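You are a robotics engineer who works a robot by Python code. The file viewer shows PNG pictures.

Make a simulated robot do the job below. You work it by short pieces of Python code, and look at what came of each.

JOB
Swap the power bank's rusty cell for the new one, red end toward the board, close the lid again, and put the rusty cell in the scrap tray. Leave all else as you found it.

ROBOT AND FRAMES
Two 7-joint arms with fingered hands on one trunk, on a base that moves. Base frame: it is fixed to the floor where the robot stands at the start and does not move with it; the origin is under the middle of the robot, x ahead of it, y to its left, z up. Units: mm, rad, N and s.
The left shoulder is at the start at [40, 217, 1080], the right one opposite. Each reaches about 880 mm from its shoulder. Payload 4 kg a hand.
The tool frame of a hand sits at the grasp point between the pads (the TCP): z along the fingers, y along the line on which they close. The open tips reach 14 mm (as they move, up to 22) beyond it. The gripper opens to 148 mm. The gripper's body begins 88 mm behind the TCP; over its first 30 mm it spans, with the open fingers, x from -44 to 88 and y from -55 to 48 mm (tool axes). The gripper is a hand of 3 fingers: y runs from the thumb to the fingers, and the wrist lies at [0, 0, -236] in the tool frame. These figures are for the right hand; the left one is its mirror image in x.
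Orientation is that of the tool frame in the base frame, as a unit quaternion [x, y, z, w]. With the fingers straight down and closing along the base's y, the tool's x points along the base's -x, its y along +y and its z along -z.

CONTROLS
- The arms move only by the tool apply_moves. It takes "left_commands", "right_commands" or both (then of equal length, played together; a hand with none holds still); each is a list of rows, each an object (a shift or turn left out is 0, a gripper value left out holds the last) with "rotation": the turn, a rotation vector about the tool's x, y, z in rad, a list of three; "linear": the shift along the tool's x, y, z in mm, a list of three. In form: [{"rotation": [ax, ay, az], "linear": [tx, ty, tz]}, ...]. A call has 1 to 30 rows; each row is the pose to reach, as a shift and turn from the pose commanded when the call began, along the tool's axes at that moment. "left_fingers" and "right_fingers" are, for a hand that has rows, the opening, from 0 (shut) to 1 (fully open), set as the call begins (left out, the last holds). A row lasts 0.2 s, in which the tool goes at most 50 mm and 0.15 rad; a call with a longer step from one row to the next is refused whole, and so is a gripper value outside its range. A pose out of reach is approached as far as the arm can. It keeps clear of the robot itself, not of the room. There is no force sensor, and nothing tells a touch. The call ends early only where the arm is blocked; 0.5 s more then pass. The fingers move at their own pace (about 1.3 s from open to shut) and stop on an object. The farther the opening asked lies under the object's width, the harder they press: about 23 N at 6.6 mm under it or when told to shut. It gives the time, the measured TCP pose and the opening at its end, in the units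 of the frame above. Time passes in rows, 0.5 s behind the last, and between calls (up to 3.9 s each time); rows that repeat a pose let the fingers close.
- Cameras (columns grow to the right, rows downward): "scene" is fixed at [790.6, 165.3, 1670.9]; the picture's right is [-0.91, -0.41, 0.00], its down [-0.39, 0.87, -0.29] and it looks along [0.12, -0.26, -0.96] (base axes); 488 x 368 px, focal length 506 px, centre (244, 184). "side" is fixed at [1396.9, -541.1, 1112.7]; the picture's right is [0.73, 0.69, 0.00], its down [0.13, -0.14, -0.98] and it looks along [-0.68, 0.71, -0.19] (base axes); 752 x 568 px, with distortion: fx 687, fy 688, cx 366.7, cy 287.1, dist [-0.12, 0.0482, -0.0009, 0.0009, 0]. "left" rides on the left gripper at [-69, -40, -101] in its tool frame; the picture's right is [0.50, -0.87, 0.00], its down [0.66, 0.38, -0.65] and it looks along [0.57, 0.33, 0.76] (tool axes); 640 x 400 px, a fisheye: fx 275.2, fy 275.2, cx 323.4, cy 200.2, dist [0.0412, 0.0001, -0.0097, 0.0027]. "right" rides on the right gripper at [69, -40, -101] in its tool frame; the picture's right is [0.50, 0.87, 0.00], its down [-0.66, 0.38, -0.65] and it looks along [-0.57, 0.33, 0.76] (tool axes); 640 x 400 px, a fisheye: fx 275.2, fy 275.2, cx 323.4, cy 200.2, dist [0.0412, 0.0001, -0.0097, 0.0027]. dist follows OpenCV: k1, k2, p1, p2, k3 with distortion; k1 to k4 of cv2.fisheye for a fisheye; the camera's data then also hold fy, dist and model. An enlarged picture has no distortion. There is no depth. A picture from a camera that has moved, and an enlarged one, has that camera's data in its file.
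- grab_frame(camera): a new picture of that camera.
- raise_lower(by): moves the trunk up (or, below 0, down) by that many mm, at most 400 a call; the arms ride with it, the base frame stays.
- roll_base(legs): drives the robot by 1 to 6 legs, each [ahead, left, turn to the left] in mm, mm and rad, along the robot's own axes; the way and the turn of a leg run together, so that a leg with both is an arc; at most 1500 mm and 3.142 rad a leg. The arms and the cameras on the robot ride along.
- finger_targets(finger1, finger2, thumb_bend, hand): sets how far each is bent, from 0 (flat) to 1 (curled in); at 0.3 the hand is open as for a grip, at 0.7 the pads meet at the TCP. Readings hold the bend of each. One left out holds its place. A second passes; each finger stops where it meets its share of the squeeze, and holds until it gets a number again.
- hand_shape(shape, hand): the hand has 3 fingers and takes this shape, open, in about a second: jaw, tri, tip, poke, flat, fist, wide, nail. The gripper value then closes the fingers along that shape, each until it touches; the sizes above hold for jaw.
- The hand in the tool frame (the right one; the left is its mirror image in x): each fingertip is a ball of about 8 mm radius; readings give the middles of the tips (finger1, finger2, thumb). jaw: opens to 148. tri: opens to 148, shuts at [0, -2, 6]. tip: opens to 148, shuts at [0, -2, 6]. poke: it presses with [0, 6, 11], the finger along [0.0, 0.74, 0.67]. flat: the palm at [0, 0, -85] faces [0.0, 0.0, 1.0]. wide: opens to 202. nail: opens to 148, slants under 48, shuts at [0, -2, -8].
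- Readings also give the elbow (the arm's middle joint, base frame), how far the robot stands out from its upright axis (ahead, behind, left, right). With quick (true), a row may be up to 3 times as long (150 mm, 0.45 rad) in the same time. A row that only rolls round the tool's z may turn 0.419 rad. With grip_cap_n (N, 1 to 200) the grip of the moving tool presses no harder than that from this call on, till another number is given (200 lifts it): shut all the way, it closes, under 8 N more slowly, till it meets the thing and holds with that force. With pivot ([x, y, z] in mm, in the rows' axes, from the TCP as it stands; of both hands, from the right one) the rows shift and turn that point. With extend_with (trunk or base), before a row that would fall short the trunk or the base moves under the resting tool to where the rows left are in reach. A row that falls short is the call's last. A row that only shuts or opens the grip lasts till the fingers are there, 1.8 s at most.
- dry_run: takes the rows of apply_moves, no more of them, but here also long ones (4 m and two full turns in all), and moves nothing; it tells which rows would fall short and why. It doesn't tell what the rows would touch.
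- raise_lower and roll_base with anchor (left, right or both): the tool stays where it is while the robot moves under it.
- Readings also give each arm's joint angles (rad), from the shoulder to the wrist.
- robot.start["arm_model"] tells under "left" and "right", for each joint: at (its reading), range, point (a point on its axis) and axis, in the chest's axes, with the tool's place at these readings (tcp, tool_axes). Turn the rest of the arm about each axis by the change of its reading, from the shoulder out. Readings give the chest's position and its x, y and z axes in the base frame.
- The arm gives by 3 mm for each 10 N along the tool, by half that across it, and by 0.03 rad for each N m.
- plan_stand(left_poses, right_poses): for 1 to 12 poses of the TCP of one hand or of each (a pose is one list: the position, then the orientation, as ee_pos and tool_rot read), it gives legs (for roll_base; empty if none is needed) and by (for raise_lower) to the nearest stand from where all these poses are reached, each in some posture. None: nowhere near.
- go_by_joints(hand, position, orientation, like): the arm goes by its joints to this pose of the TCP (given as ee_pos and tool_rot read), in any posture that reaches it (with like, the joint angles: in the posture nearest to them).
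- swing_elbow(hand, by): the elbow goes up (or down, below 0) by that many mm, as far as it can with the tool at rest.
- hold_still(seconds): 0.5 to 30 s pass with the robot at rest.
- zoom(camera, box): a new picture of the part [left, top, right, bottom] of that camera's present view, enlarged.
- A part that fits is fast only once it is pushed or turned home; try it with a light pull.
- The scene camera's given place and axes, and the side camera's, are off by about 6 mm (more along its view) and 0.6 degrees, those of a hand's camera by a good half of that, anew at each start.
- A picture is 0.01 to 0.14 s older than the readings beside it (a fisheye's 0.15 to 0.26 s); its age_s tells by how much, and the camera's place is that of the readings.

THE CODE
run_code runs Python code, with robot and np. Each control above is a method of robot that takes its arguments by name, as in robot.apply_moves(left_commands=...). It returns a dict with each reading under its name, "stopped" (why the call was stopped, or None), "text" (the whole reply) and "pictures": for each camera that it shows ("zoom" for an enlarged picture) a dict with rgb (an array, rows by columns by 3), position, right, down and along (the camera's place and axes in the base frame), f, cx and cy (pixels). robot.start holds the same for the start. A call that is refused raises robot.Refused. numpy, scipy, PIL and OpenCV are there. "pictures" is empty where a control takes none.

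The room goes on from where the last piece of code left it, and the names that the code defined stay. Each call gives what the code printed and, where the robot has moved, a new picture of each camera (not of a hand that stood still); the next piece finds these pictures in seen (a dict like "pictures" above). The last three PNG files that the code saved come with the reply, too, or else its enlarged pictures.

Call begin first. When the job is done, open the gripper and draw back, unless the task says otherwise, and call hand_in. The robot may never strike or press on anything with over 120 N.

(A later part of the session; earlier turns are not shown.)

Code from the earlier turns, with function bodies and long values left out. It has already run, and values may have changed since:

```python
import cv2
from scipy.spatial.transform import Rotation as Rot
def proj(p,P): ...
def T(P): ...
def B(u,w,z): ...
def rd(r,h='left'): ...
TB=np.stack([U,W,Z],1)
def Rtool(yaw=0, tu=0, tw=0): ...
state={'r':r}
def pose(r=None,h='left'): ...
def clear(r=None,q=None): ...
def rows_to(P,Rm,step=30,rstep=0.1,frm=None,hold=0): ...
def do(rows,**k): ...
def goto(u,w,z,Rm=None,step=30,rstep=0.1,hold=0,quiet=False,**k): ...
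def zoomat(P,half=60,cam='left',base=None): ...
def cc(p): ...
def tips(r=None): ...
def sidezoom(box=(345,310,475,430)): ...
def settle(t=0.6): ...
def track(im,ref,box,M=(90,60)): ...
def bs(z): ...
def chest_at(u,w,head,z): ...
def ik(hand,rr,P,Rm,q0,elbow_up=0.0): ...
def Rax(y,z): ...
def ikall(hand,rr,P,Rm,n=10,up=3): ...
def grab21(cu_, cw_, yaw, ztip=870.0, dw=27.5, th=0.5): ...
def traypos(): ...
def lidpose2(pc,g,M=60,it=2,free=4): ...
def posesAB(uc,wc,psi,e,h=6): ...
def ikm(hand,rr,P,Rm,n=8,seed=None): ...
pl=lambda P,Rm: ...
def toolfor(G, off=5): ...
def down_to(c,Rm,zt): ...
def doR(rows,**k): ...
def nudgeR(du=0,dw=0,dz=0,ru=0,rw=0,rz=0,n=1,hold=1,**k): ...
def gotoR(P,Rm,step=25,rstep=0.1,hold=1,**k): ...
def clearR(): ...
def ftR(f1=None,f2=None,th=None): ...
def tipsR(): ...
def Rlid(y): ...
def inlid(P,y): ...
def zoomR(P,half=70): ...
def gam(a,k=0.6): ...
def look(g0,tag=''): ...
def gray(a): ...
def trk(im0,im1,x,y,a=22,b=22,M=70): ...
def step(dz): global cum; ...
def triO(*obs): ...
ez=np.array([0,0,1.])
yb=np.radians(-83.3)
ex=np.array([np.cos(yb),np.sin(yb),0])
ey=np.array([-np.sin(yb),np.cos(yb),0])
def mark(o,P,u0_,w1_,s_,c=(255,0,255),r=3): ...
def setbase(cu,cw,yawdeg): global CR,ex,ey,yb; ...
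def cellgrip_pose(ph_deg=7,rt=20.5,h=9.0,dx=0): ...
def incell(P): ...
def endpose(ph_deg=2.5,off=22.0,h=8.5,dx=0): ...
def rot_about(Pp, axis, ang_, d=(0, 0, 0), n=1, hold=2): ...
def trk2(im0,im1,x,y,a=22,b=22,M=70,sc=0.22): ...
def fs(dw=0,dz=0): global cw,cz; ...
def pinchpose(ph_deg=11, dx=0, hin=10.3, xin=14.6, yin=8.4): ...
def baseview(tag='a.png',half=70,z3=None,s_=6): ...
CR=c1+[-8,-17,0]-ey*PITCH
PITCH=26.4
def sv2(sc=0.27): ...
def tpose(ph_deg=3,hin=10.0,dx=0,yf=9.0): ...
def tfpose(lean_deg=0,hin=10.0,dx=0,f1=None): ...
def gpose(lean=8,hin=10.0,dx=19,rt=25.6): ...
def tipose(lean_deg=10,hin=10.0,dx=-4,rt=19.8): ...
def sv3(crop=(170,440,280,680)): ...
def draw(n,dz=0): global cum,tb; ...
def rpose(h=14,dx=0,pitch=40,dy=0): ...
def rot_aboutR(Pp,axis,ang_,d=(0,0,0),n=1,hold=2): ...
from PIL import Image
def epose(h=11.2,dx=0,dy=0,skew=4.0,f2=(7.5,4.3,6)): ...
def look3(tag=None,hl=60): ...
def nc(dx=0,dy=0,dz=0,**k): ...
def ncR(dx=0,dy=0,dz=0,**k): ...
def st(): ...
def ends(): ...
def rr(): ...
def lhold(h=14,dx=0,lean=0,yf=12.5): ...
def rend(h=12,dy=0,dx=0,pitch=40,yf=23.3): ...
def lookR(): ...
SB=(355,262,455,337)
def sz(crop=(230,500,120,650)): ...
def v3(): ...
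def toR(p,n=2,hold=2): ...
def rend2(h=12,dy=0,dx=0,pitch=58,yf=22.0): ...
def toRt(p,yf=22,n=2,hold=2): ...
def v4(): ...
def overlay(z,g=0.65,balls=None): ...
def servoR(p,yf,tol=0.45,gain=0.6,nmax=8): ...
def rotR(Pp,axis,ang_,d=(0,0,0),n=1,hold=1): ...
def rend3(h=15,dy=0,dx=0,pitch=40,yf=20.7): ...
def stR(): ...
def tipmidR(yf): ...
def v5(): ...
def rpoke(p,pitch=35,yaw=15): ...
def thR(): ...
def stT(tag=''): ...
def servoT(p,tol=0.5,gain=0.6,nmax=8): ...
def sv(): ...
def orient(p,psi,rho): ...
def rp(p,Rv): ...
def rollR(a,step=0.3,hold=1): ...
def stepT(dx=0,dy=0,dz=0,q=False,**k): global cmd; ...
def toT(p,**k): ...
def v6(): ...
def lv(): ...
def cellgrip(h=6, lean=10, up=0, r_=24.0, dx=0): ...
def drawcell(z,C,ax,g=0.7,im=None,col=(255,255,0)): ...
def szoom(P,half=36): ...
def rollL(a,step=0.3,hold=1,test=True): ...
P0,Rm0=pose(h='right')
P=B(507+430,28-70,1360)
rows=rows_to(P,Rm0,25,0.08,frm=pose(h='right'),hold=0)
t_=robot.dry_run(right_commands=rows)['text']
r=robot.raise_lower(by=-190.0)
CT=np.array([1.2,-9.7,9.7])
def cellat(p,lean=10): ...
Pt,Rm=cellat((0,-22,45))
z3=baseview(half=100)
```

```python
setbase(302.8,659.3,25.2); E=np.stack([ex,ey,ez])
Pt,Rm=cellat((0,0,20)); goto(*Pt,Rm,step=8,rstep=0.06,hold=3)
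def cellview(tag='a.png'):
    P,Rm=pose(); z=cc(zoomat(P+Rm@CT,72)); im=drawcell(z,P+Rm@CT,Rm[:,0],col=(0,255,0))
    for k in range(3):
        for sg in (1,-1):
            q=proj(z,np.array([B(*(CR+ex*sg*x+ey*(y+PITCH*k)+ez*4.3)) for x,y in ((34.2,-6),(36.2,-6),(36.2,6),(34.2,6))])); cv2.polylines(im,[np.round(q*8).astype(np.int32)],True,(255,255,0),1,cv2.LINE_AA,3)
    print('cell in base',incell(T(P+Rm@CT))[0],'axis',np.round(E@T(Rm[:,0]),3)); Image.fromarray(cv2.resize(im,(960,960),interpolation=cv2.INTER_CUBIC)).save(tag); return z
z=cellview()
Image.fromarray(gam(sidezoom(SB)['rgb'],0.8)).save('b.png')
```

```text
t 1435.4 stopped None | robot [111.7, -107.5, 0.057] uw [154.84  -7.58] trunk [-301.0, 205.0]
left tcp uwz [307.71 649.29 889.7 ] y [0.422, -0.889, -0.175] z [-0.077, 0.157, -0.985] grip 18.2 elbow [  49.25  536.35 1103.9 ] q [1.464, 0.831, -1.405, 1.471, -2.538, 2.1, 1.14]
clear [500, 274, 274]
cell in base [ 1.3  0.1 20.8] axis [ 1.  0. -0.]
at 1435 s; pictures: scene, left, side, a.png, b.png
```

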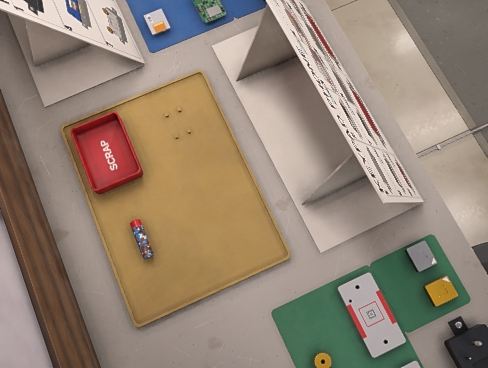

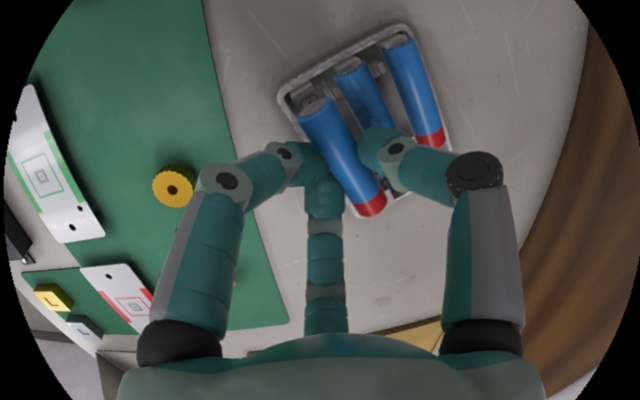

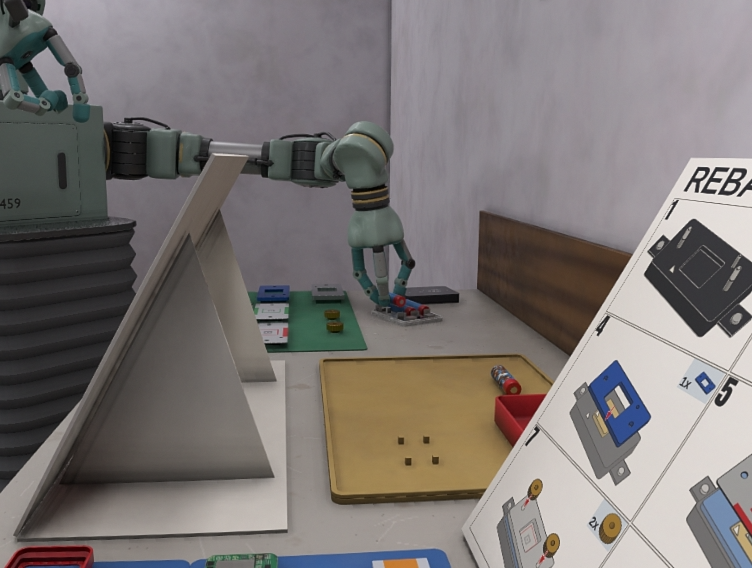

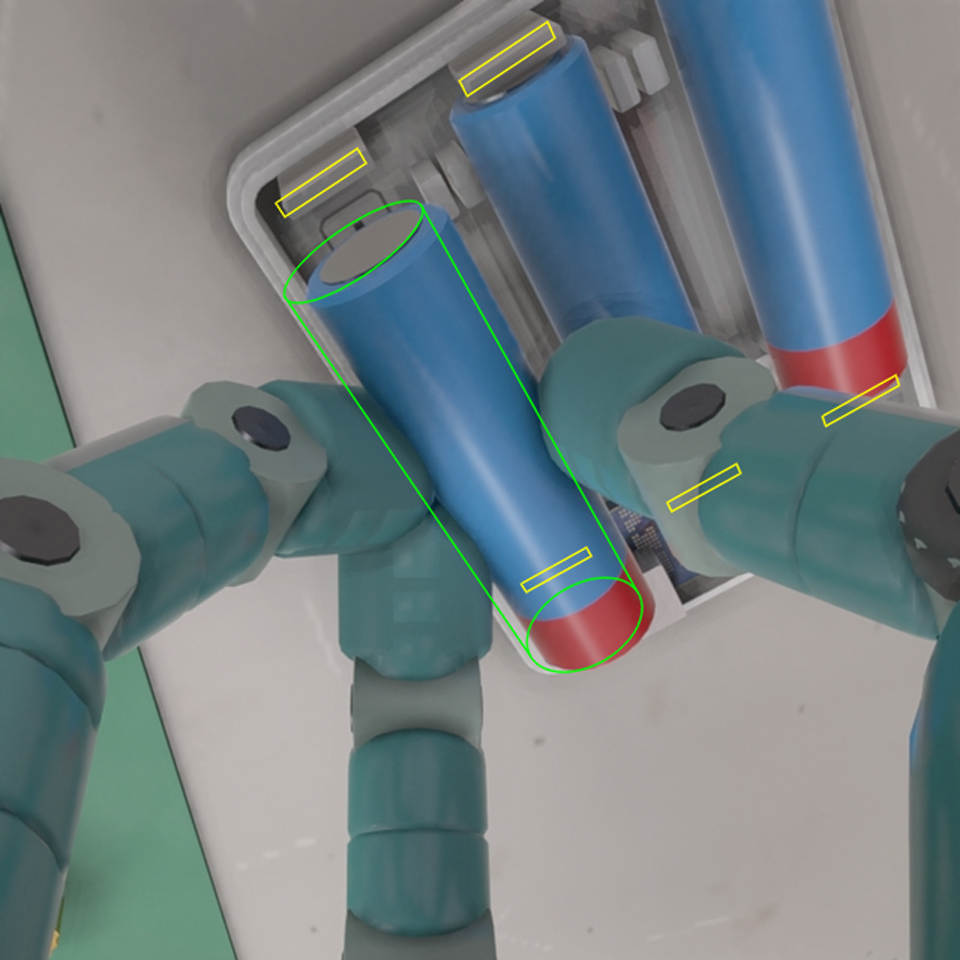

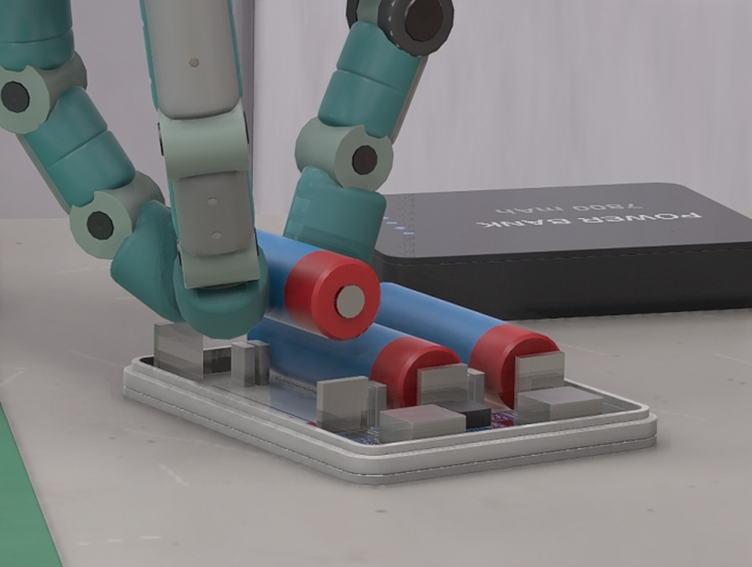

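```python
CT=np.array([2.2,-11.6,9.7])
r=nc(-2.8,-2.0,-4.5,n=3,hold=3)
z=cellview()
Image.fromarray(gam(sidezoom(SB)['rgb'],0.8)).save('b.png')
```

```text
cell in base [-1.1 -0.  16. ] axis [ 1.  0. -0.]
at 1437 s; pictures: scene, left, side, a.png, b.png
```

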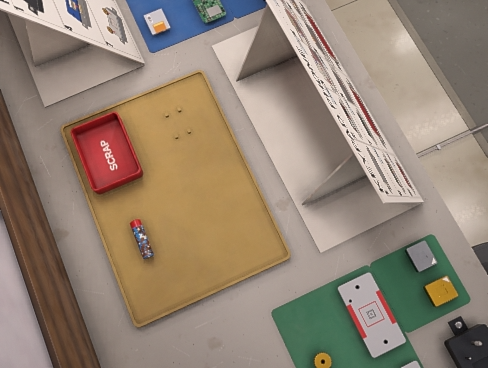

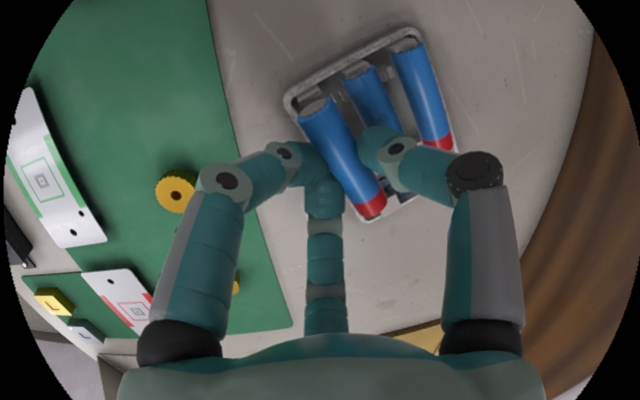

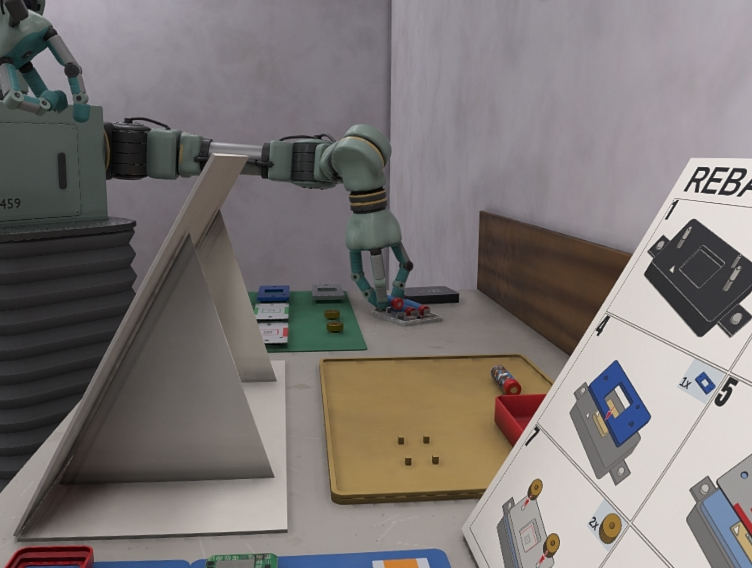

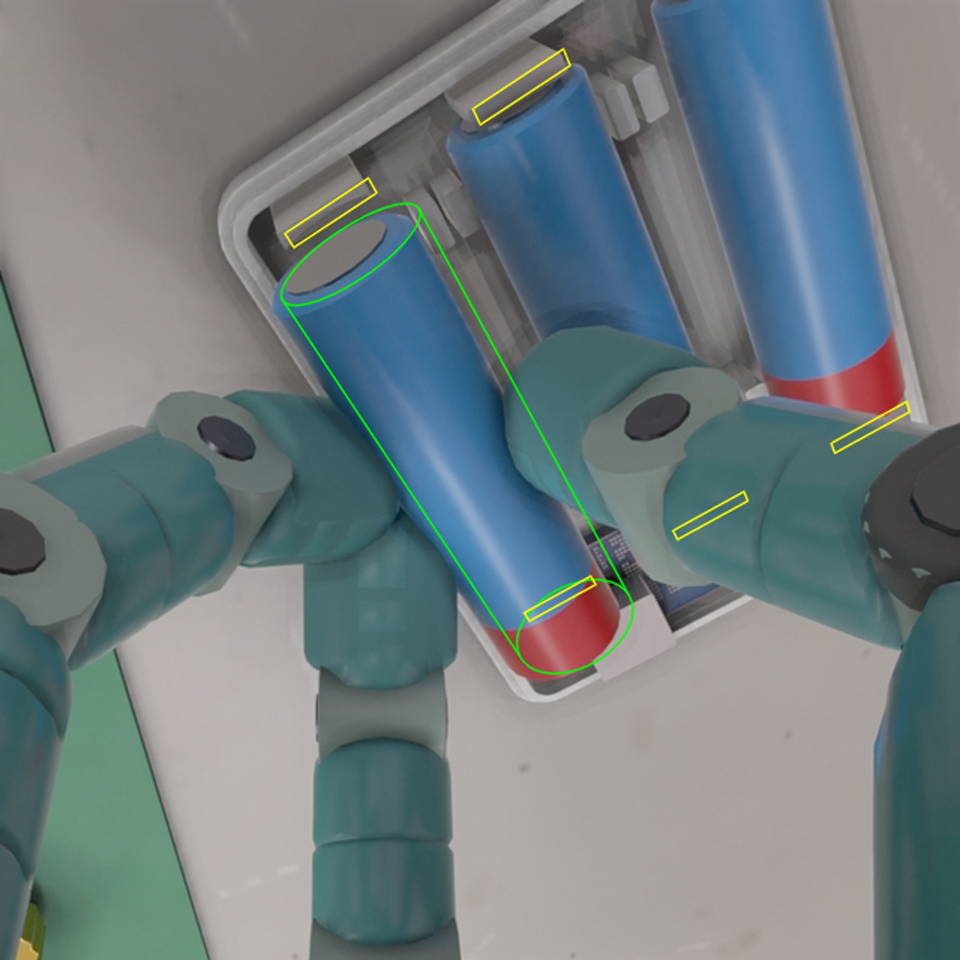

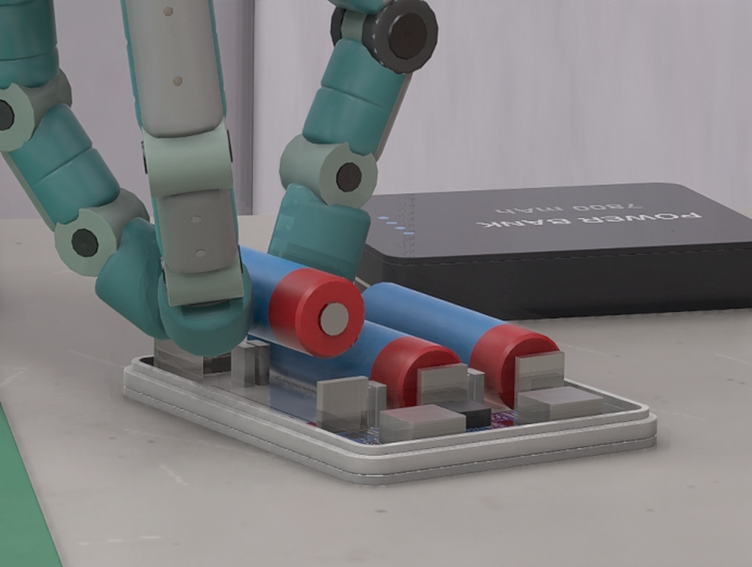

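```python
def sv7(): return gam(sidezoom(SB)['rgb'],0.8)[220:500,100:480]
ims=[]
for dz in (-3,-2.5,-2.5,-2):
    r=nc(0,0,dz,n=2,hold=1); P,Rm=pose(); print(incell(T(P+Rm@CT))[0],r['left_fingertips']); ims.append(sv7())
Image.fromarray(np.hstack(ims)).save('b.png')
z=cellview()
```

```text
[-2.  -0.4 13.3] [[-5.9, 4.0, 3.2], [4.9, 4.0, 5.0], [0.2, -25.3, 6.1]]
[-0.2 -0.2 10.4] [[-5.9, 4.0, 3.2], [4.9, 4.0, 5.0], [0.2, -25.3, 6.1]]
[-0.9  0.1  8. ] [[-5.9, 4.0, 3.2], [4.9, 4.0, 5.0], [0.2, -25.3, 6.1]]
[-1.4 -0.3  6.8] [[-5.9, 4.0, 3.2], [4.9, 4.0, 5.0], [0.2, -25.3, 6.1]]
cell in base [-1.4 -0.3  6.8] axis [ 1.  0. -0.]
at 1440 s; pictures: scene, left, side, b.png, a.png
```

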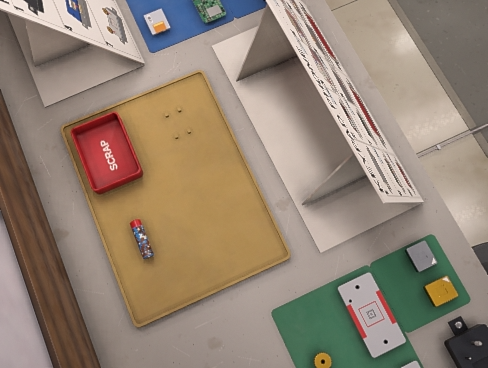

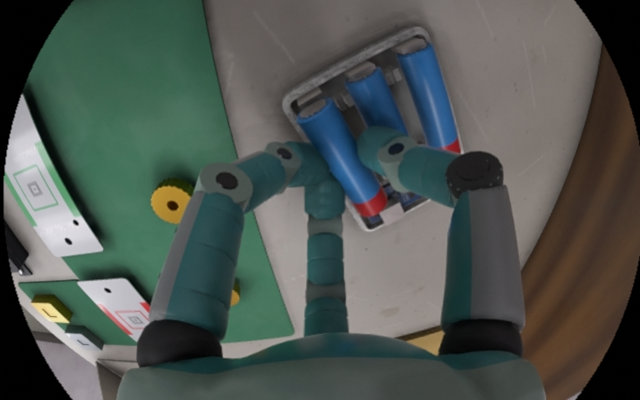

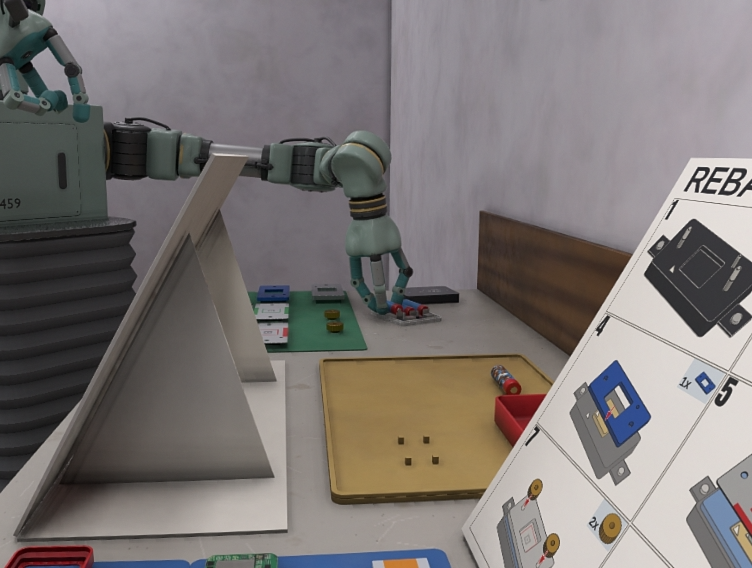

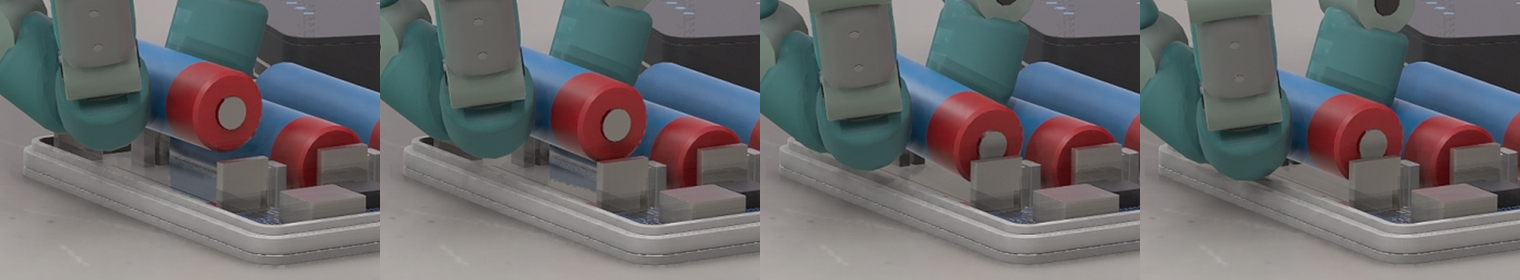

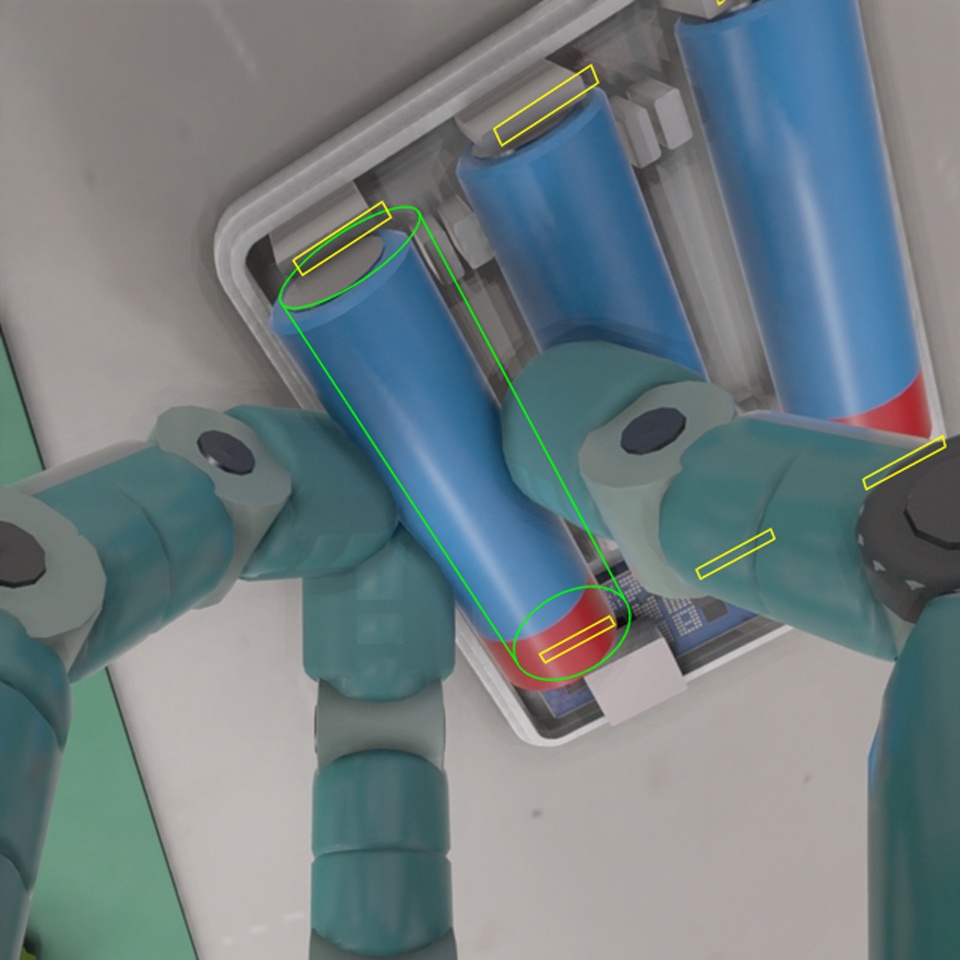

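```python
r=nc(0,0,-1.2,n=1,hold=1)
r=do([dict(linear=[0,0,0])]*5,left_fingers=0.245); st()
r=nc(0,0.5,22,n=4,hold=1); st()
def lpress(h,dx=0,dy=0,yf=13.8):
    R0=TB.T@Rtool(yb+np.pi)
    return CR+ex*dx+ey*dy+ez*h-R0@np.array([0,yf,6]), TB@R0
Pt,Rm=lpress(36); goto(*Pt,Rm,step=8,rstep=0.05,hold=2); st()
z3=baseview(half=100)
Image.fromarray(gam(sidezoom(SB)['rgb'],0.8)).save('b.png')
```

```text
[0.6, 0.6, 0.6] [[-22.9, 12.9, 5.4], [23.4, 12.9, 6.5], [0.4, -26.1, 6.3]] [[-26.3, -25.9, 4.7], [20.0, -25.6, 3.5], [-3.0, 12.7, 10.5]] tcp [-3.3, -14.1, 12.2]
   [0.6, 0.6, 0.6] [[-22.9, 12.9, 5.4], [23.4, 12.9, 6.5], [0.4, -26.1, 6.3]] [[-25.6, -23.5, 25.5], [20.7, -23.2, 24.3], [-2.4, 15.1, 31.3]] tcp [-2.7, -11.7, 33.0]
t 1445.3 stopped None | robot [111.7, -107.5, 0.057] uw [154.84  -7.58] trunk [-301.0, 205.0]
left tcp uwz [297.02 670.36 904.3 ] y [0.428, -0.904, -0.005] z [0.004, 0.008, -1.0] grip 35.9 elbow [  45.1  539.9 1109.7] q [1.482, 0.848, -1.353, 1.274, -2.386, 2.082, 0.948]
clear [505, 332, 331]
   [0.6, 0.6, 0.6] [[-22.9, 12.9, 5.4], [23.4, 12.9, 6.5], [0.4, -26.1, 6.3]] [[-23.3, -0.5, 37.7], [23.0, -0.3, 36.9], [-0.1, 38.6, 37.1]] tcp [-0.5, 12.5, 43.3]
at 1445 s; pictures: scene, left, side, a.png, b.png
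```

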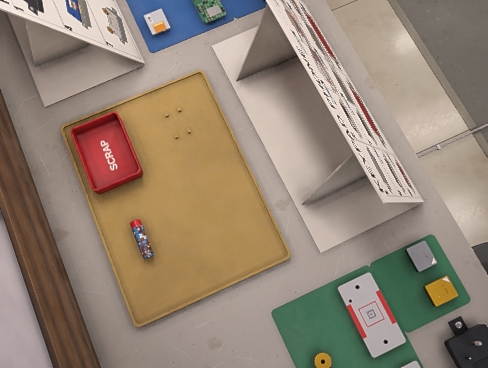

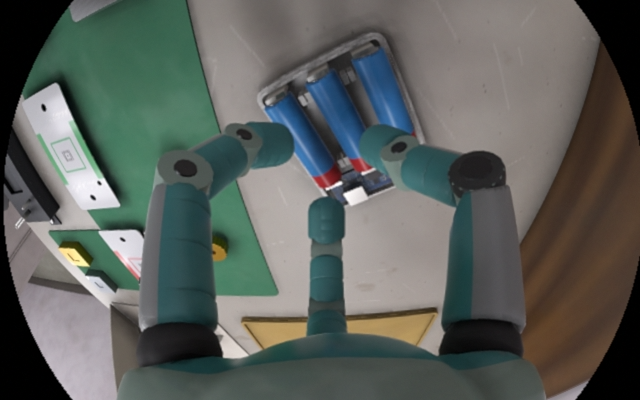

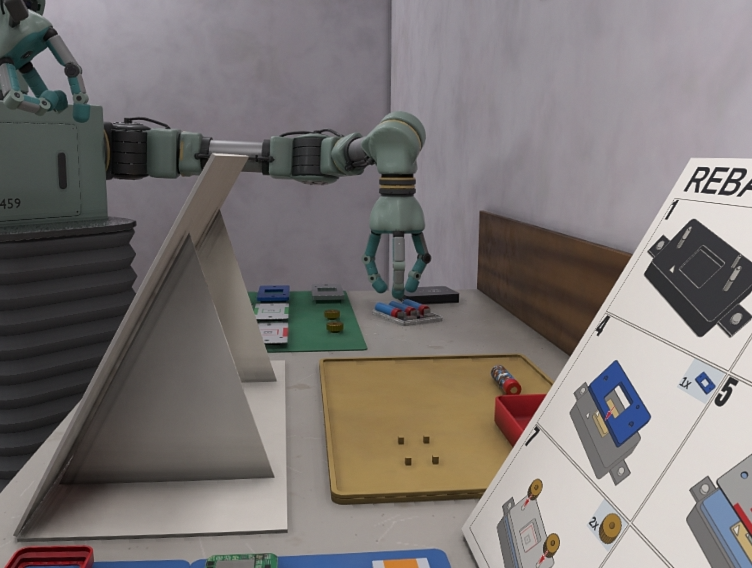

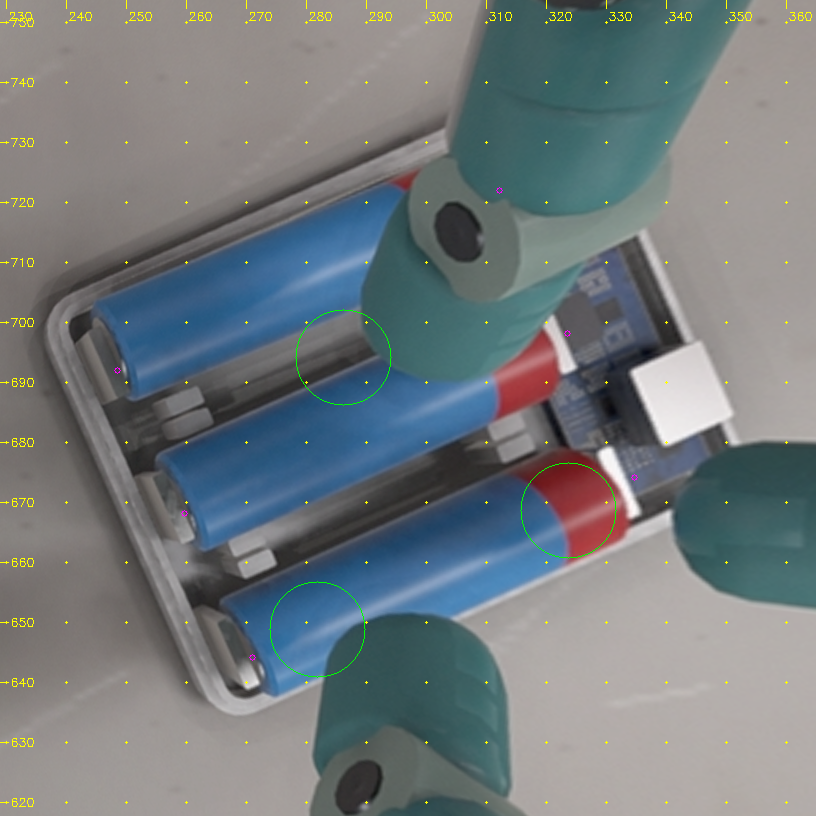

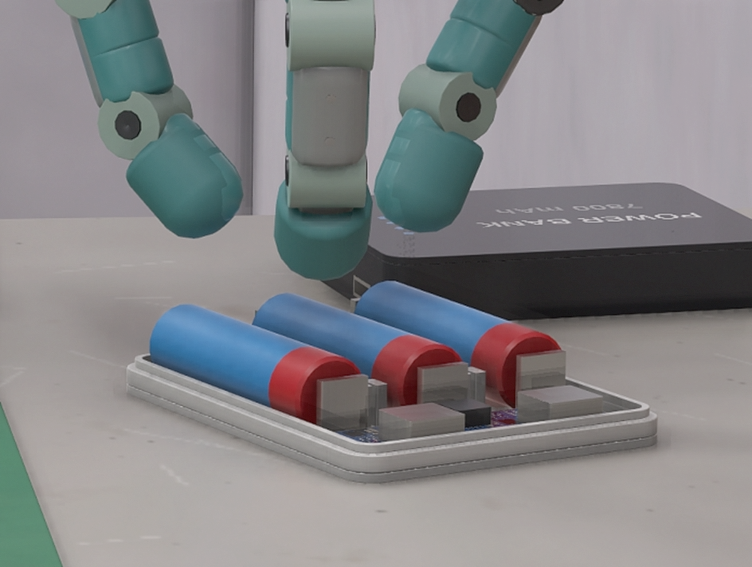

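```python
setbase(300.0,659.4,23.9); E=np.stack([ex,ey,ez])
Pt,Rm=lpress(24); goto(*Pt,Rm,step=5,rstep=0.05,hold=2); st()
ims=[sv7()]
for dz in (-3,-3,-3,-3,-2.5,-2):
    r=nc(0,0,dz,n=2,hold=1); st()
    if dz>-3 or len(ims)<2: ims.append(sv7())
r=nc(0,0,12,n=6,hold=0); r=nc(0,0,25,n=3,hold=1); st()
Image.fromarray(np.hstack(ims)).save('b.png')
z3=baseview(half=100)
Image.fromarray(gam(sidezoom(SB)['rgb'],0.8)).save('c.png')
```

```text
t 1446.4 stopped None | robot [111.7, -107.5, 0.057] uw [154.84  -7.58] trunk [-301.0, 205.0]
left tcp uwz [295.04 672.47 890.5 ] y [0.406, -0.914, 0.005] z [-0.001, -0.006, -1.0] grip 35.9 elbow [  46.59  540.93 1103.8 ] q [1.459, 0.848, -1.354, 1.257, -2.374, 2.059, 0.916]
clear [505, 336, 336]
   [0.6, 0.6, 0.6] [[-22.9, 12.9, 5.4], [23.4, 12.9, 6.5], [0.4, -26.1, 6.3]] [[-22.1, 1.0, 24.2], [24.2, 1.1, 23.0], [1.1, 40.0, 23.1]] tcp [0.8, 14.0, 29.5]
   [0.6, 0.6, 0.6] [[-22.9, 12.9, 5.4], [23.4, 12.9, 6.5], [0.4, -26.1, 6.3]] [[-23.4, 0.9, 20.9], [22.9, 1.0, 19.7], [-0.1, 40.0, 19.8]] tcp [-0.5, 13.9, 26.2]
   [0.6, 0.6, 0.6] [[-22.9, 12.9, 5.4], [23.4, 12.9, 6.5], [0.4, -26.1, 6.3]] [[-21.9, 1.7, 19.5], [24.4, 1.8, 18.3], [1.3, 40.7, 18.4]] tcp [1.0, 14.7, 24.8]
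   [0.6, 0.6, 0.6] [[-22.7, 11.3, 6.0], [22.8, 12.4, 6.6], [0.4, -26.1, 6.3]] [[-22.1, 3.1, 18.3], [23.4, 2.0, 17.8], [1.0, 40.5, 17.8]] tcp [0.6, 14.4, 24.3]
   [0.6, 0.6, 0.6] [[-22.6, 13.3, 4.6], [23.7, 12.8, 5.0], [0.4, -26.1, 6.3]] [[-23.9, 2.2, 19.7], [22.4, 2.7, 19.3], [-0.9, 41.6, 17.7]] tcp [-1.3, 15.5, 24.2]
   [0.6, 0.6, 0.6] [[-22.5, 13.4, 5.8], [22.1, 13.5, 6.6], [0.4, -26.1, 6.3]] [[-23.3, 1.7, 18.8], [21.3, 1.7, 18.1], [-0.6, 41.3, 17.9]] tcp [-0.9, 15.2, 24.5]
   [0.6, 0.6, 0.6] [[-22.5, 13.4, 5.8], [22.1, 13.5, 6.6], [0.4, -26.1, 6.3]] [[-23.3, 1.8, 18.8], [21.3, 1.7, 18.1], [-0.4, 41.3, 17.9]] tcp [-0.8, 15.3, 24.5]
   [0.6, 0.6, 0.6] [[-22.7, 13.0, 6.0], [22.3, 12.6, 5.5], [0.4, -26.1, 6.3]] [[-21.7, -1.9, 45.0], [23.3, -1.5, 45.3], [1.4, 37.2, 44.3]] tcp [1.0, 11.1, 50.8]
at 1455 s; pictures: scene, left, side, b.png, a.png, c.png
```

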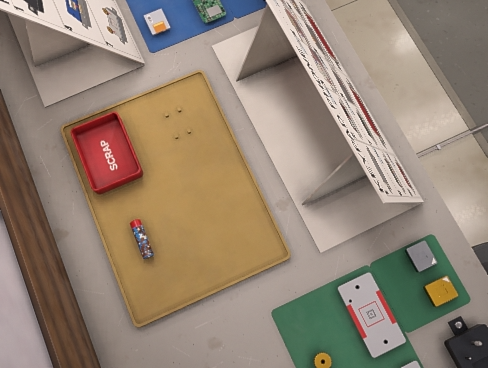

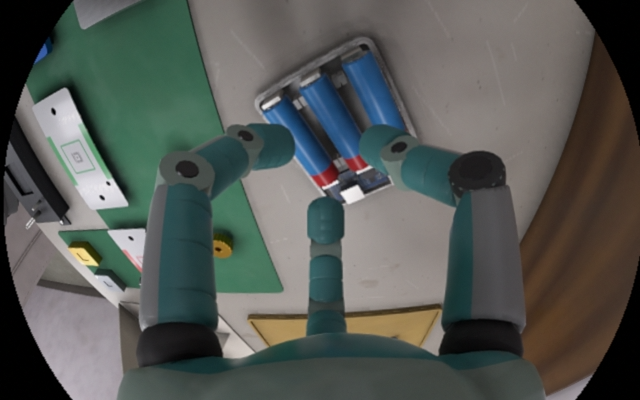

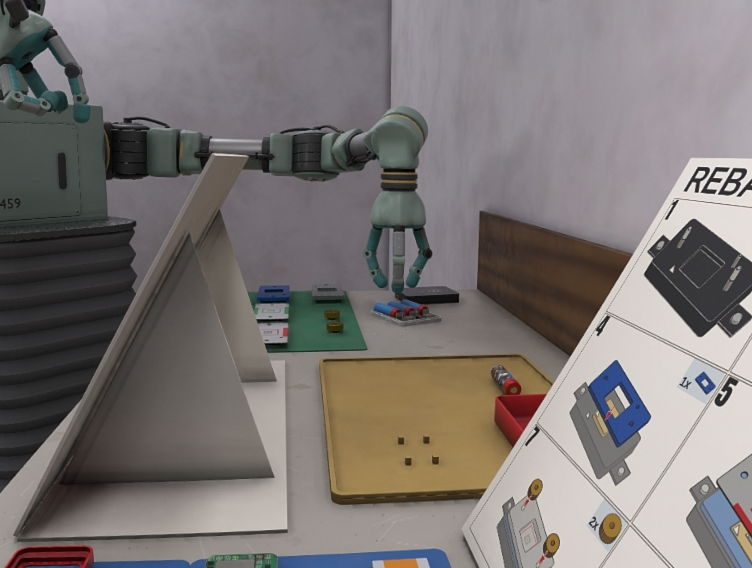

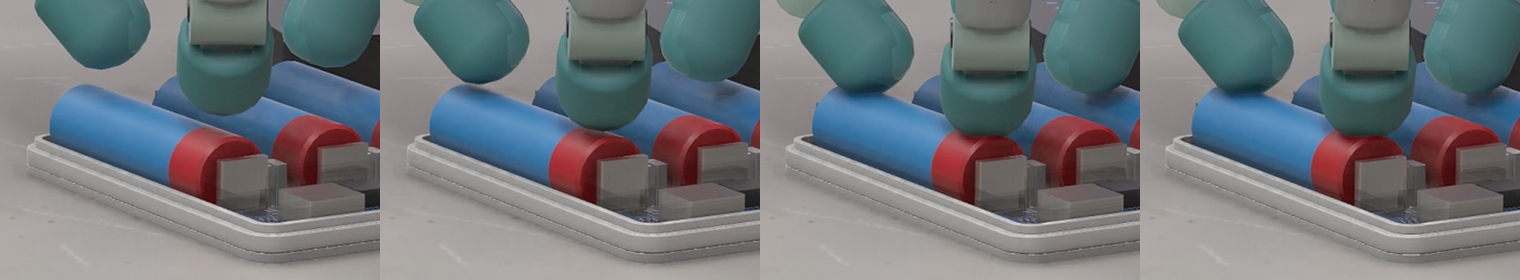

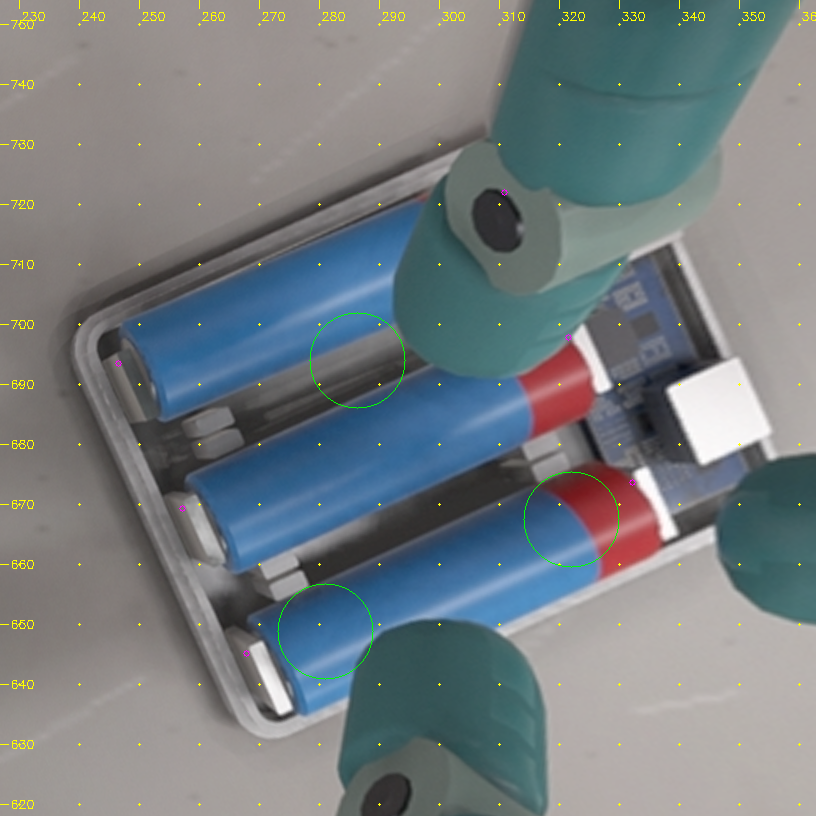

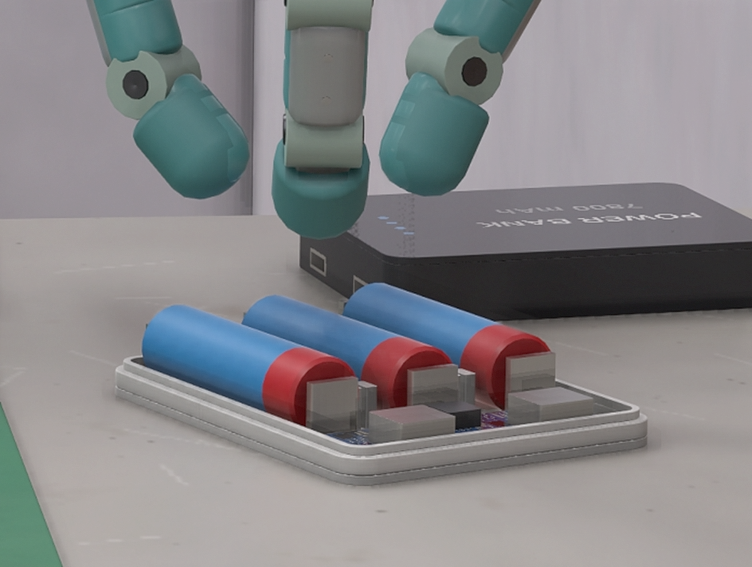

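```python
setbase(303.8,656.0,24.4); E=np.stack([ex,ey,ez])
R0=TB.T@Rtool(yb+np.pi)
def thumbat(p,r_=24.3): return CR+ex*p[0]+ey*p[1]+ez*p[2]-R0@np.array([0,-r_,6]), TB@R0
Pt,Rm=thumbat((0,13.4,24)); goto(*Pt,Rm,step=8,rstep=0.05,hold=3,left_fingers=0.22); st()
r=nc(0,0,-10,n=3,hold=1); st()
e=np.array([0,13.3,9.3])-incell(tips())[2]; print(e)
r=nc(0,0.5*e[1],e[2],n=2,hold=1); st()
ims=[sv7()]
r=do([dict(linear=[0,0,0])]*1,left_fingers=0.03,grip_cap_n=16); r=do([dict(linear=[0,0,0])]*2); st(); ims.append(sv7())
r=nc(0,0,2.5,n=2,hold=1); st(); ims.append(sv7())
r=nc(0,0,1.5,n=2,hold=1); st(); ims.append(sv7())
Image.fromarray(np.hstack(ims)).save('b.png')
```

```text
t 1456.2 stopped None | robot [111.7, -107.5, 0.057] uw [154.84  -7.58] trunk [-301.0, 205.0]
left tcp uwz [306.44 648.45 890.  ] y [0.413, -0.911, -0.0] z [0.002, 0.001, -1.0] grip 32.8 elbow [  45.84  537.22 1103.4 ] q [1.445, 0.846, -1.344, 1.356, -2.381, 2.065, 1.021]
clear [504, 310, 310]
   [0.61, 0.61, 0.61] [[-20.1, 12.1, 5.7], [21.0, 12.1, 5.9], [0.4, -24.3, 6.3]] [[-20.8, -20.1, 23.3], [20.3, -20.1, 23.1], [-0.3, 16.3, 22.7]] tcp [-0.7, -8.0, 29.0]
   [0.61, 0.61, 0.61] [[-20.1, 12.1, 5.7], [21.0, 12.1, 5.9], [0.4, -24.3, 6.3]] [[-18.7, -20.8, 14.8], [22.4, -20.8, 14.6], [1.8, 15.6, 14.2]] tcp [1.4, -8.7, 20.5]
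[-1.8 -2.3 -4.9]
   [0.61, 0.61, 0.61] [[-20.1, 12.1, 5.7], [21.0, 12.1, 5.9], [-0.7, -22.6, 4.9]] [[-21.7, -21.5, 9.6], [19.4, -21.5, 9.5], [-2.3, 13.2, 10.6]] tcp [-1.6, -9.4, 15.4]
   [0.68, 0.69, 0.64] [[-10.2, 7.0, 4.1], [9.2, 6.7, 3.6], [0.3, -18.6, 5.3]] [[-11.3, -15.2, 11.1], [8.1, -14.9, 11.6], [-0.8, 10.4, 9.9]] tcp [-1.1, -8.2, 15.2]
   [0.7, 0.7, 0.65] [[-7.4, 5.7, 3.0], [8.7, 4.7, 3.4], [-0.4, -14.6, 5.1]] [[-8.6, -15.1, 15.5], [7.5, -14.1, 15.1], [-1.6, 5.2, 13.4]] tcp [-1.2, -9.4, 18.5]
   [0.71, 0.71, 0.66] [[-6.2, 4.5, 2.6], [7.1, 3.5, 3.1], [-0.2, -12.8, 4.3]] [[-6.1, -12.3, 16.0], [7.2, -11.3, 15.5], [-0.1, 5.0, 14.3]] tcp [0.1, -7.8, 18.6]
at 1462 s; pictures: scene, left, side, b.png
```

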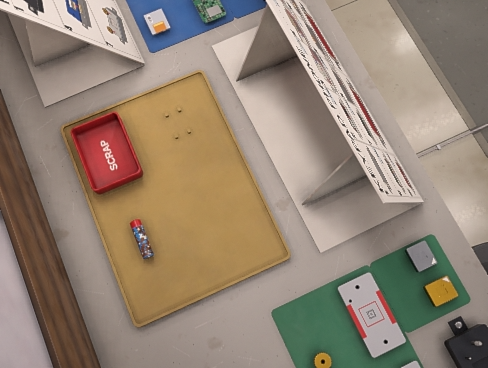

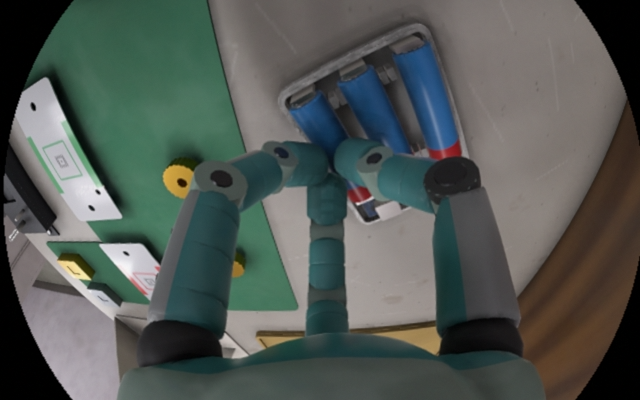

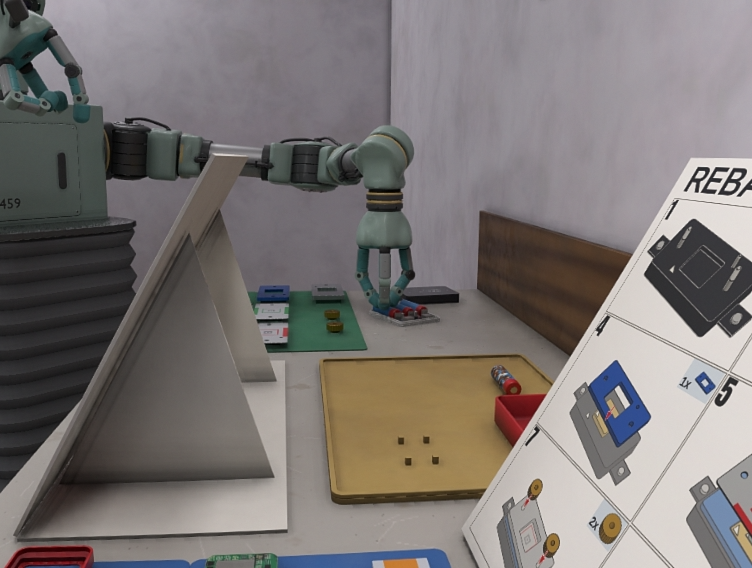

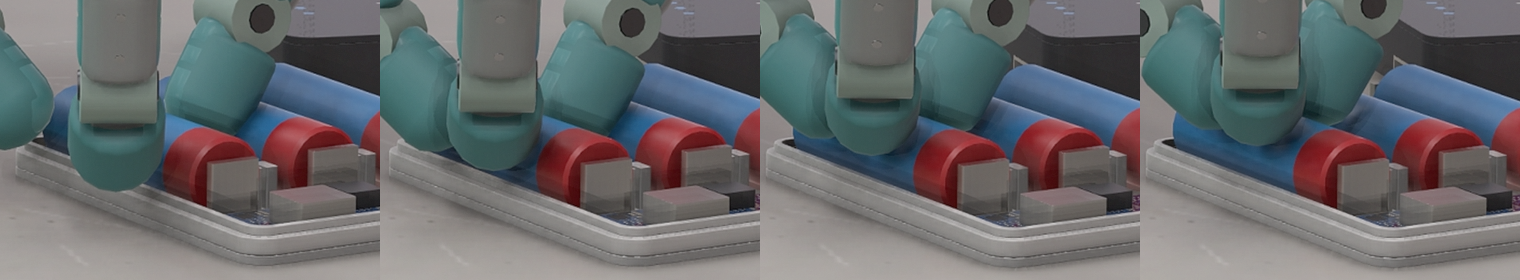

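```python
r=nc(0,0,10,n=2,hold=0); r=nc(0,10,50,n=4,hold=1,left_fingers=0.5,grip_cap_n=200); st()
z3=baseview(half=100)
Image.fromarray(gam(sidezoom(SB)['rgb'],0.8)).save('c.png')
```

```text
[0.5, 0.5, 0.5] [[-39.0, 21.7, 6.1], [39.1, 22.9, 5.9], [0.3, -45.4, 6.2]] [[-39.7, -22.1, 71.8], [38.4, -23.2, 72.1], [-0.4, 45.0, 71.6]] tcp [-0.7, -0.3, 77.9]
at 1464 s; pictures: scene, left, side, a.png, c.png
```

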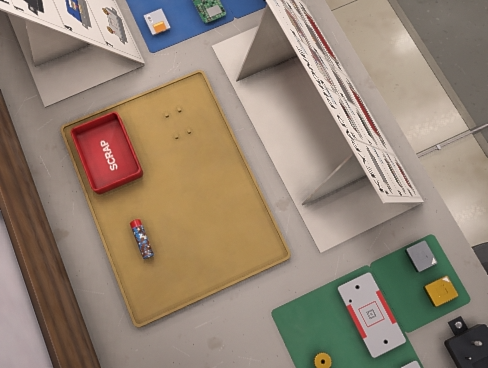

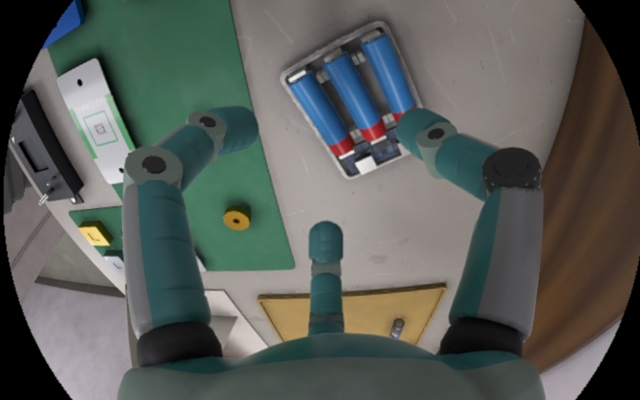

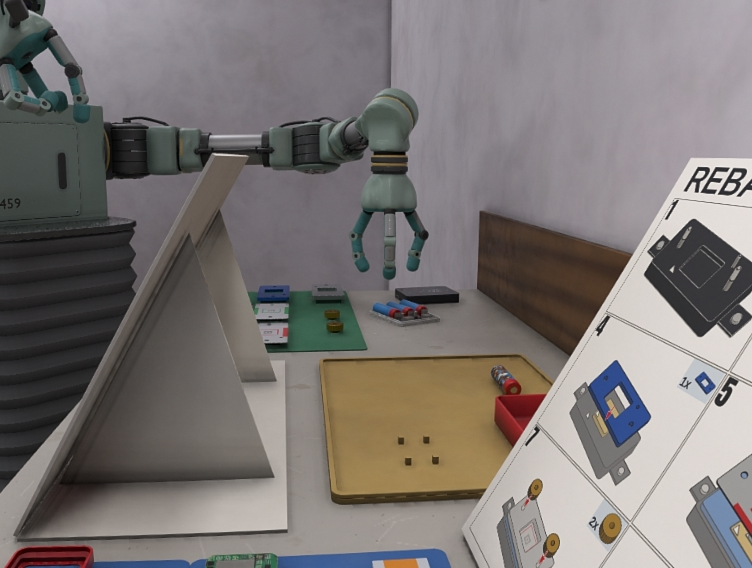

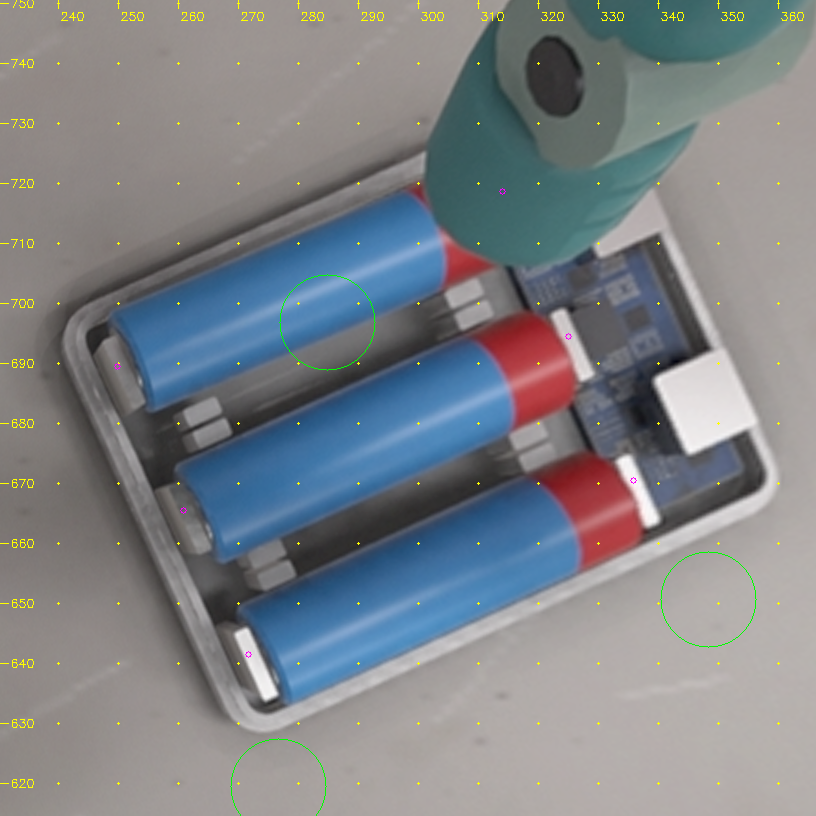

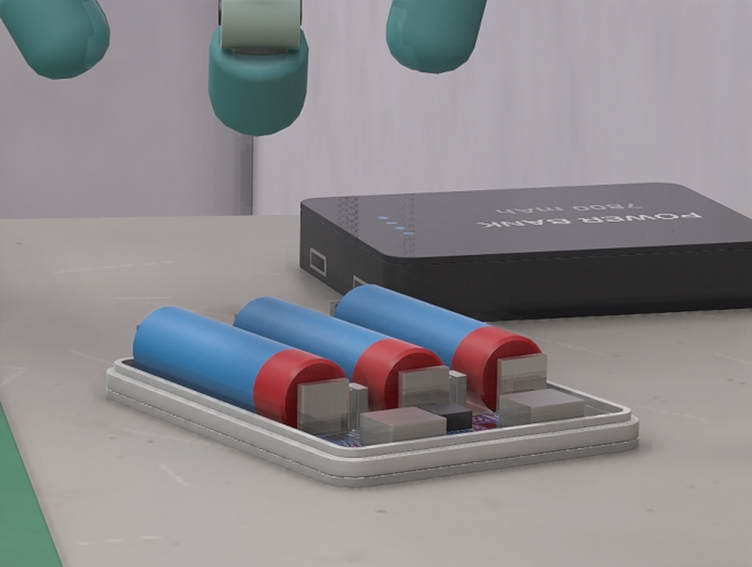

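```python
setbase(304.8,654.5,24.4); E=np.stack([ex,ey,ez])
rows=rows_to(B(161,757,935),Rtool(np.radians(190)),20,0.08); print(robot.dry_run(left_commands=rows)['text'][:300])
goto(161,757,935,Rtool(np.radians(190)),step=20,rstep=0.08,hold=2,left_fingers=0.85); settle()
z=cc(zoomat(B(161,748,866),85)); G=lidpose2(z,(161,748,866,np.radians(-81)))
Image.fromarray(gam(z['rgb'],0.7)).save('a.png')
print(robot.dry_run(left_commands=rows_to(B(161,758,867),Rtool(np.radians(190)),20,0.08))['text'][:300])
```

```text
every row is in reach
left fingertips at the last pose, as now bent (base frame): [[574.0, 467.0, 931.0], [640.0, 426.0, 930.0], [642.0, 504.0, 931.0]]
t 1466.6 stopped None | robot [111.7, -107.5, 0.057] uw [154.84  -7.58] trunk [-301.0, 205.0]
left tcp uwz [160.53 755.78 936.4 ] y [0.174, -0.985, 0.002] z [-0.007, -0.003, -1.0] grip 124.8 elbow [ -17.52  538.35 1142.1 ] q [1.642, 1.016, -1.524, 1.005, -2.304, 2.077, 0.26]
clear [546, 495, 492]
lid [160.19 747.52 865.42] yaw deg -80.85 tilt [0. 0.] 5 0.06
every row is in reach
left fingertips at the last pose, as now bent (base frame): [[551.0, 468.0, 861.0], [655.0, 405.0, 861.0], [658.0, 528.0, 861.0]]
at 1467 s; pictures: scene, left, side, a.png
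```

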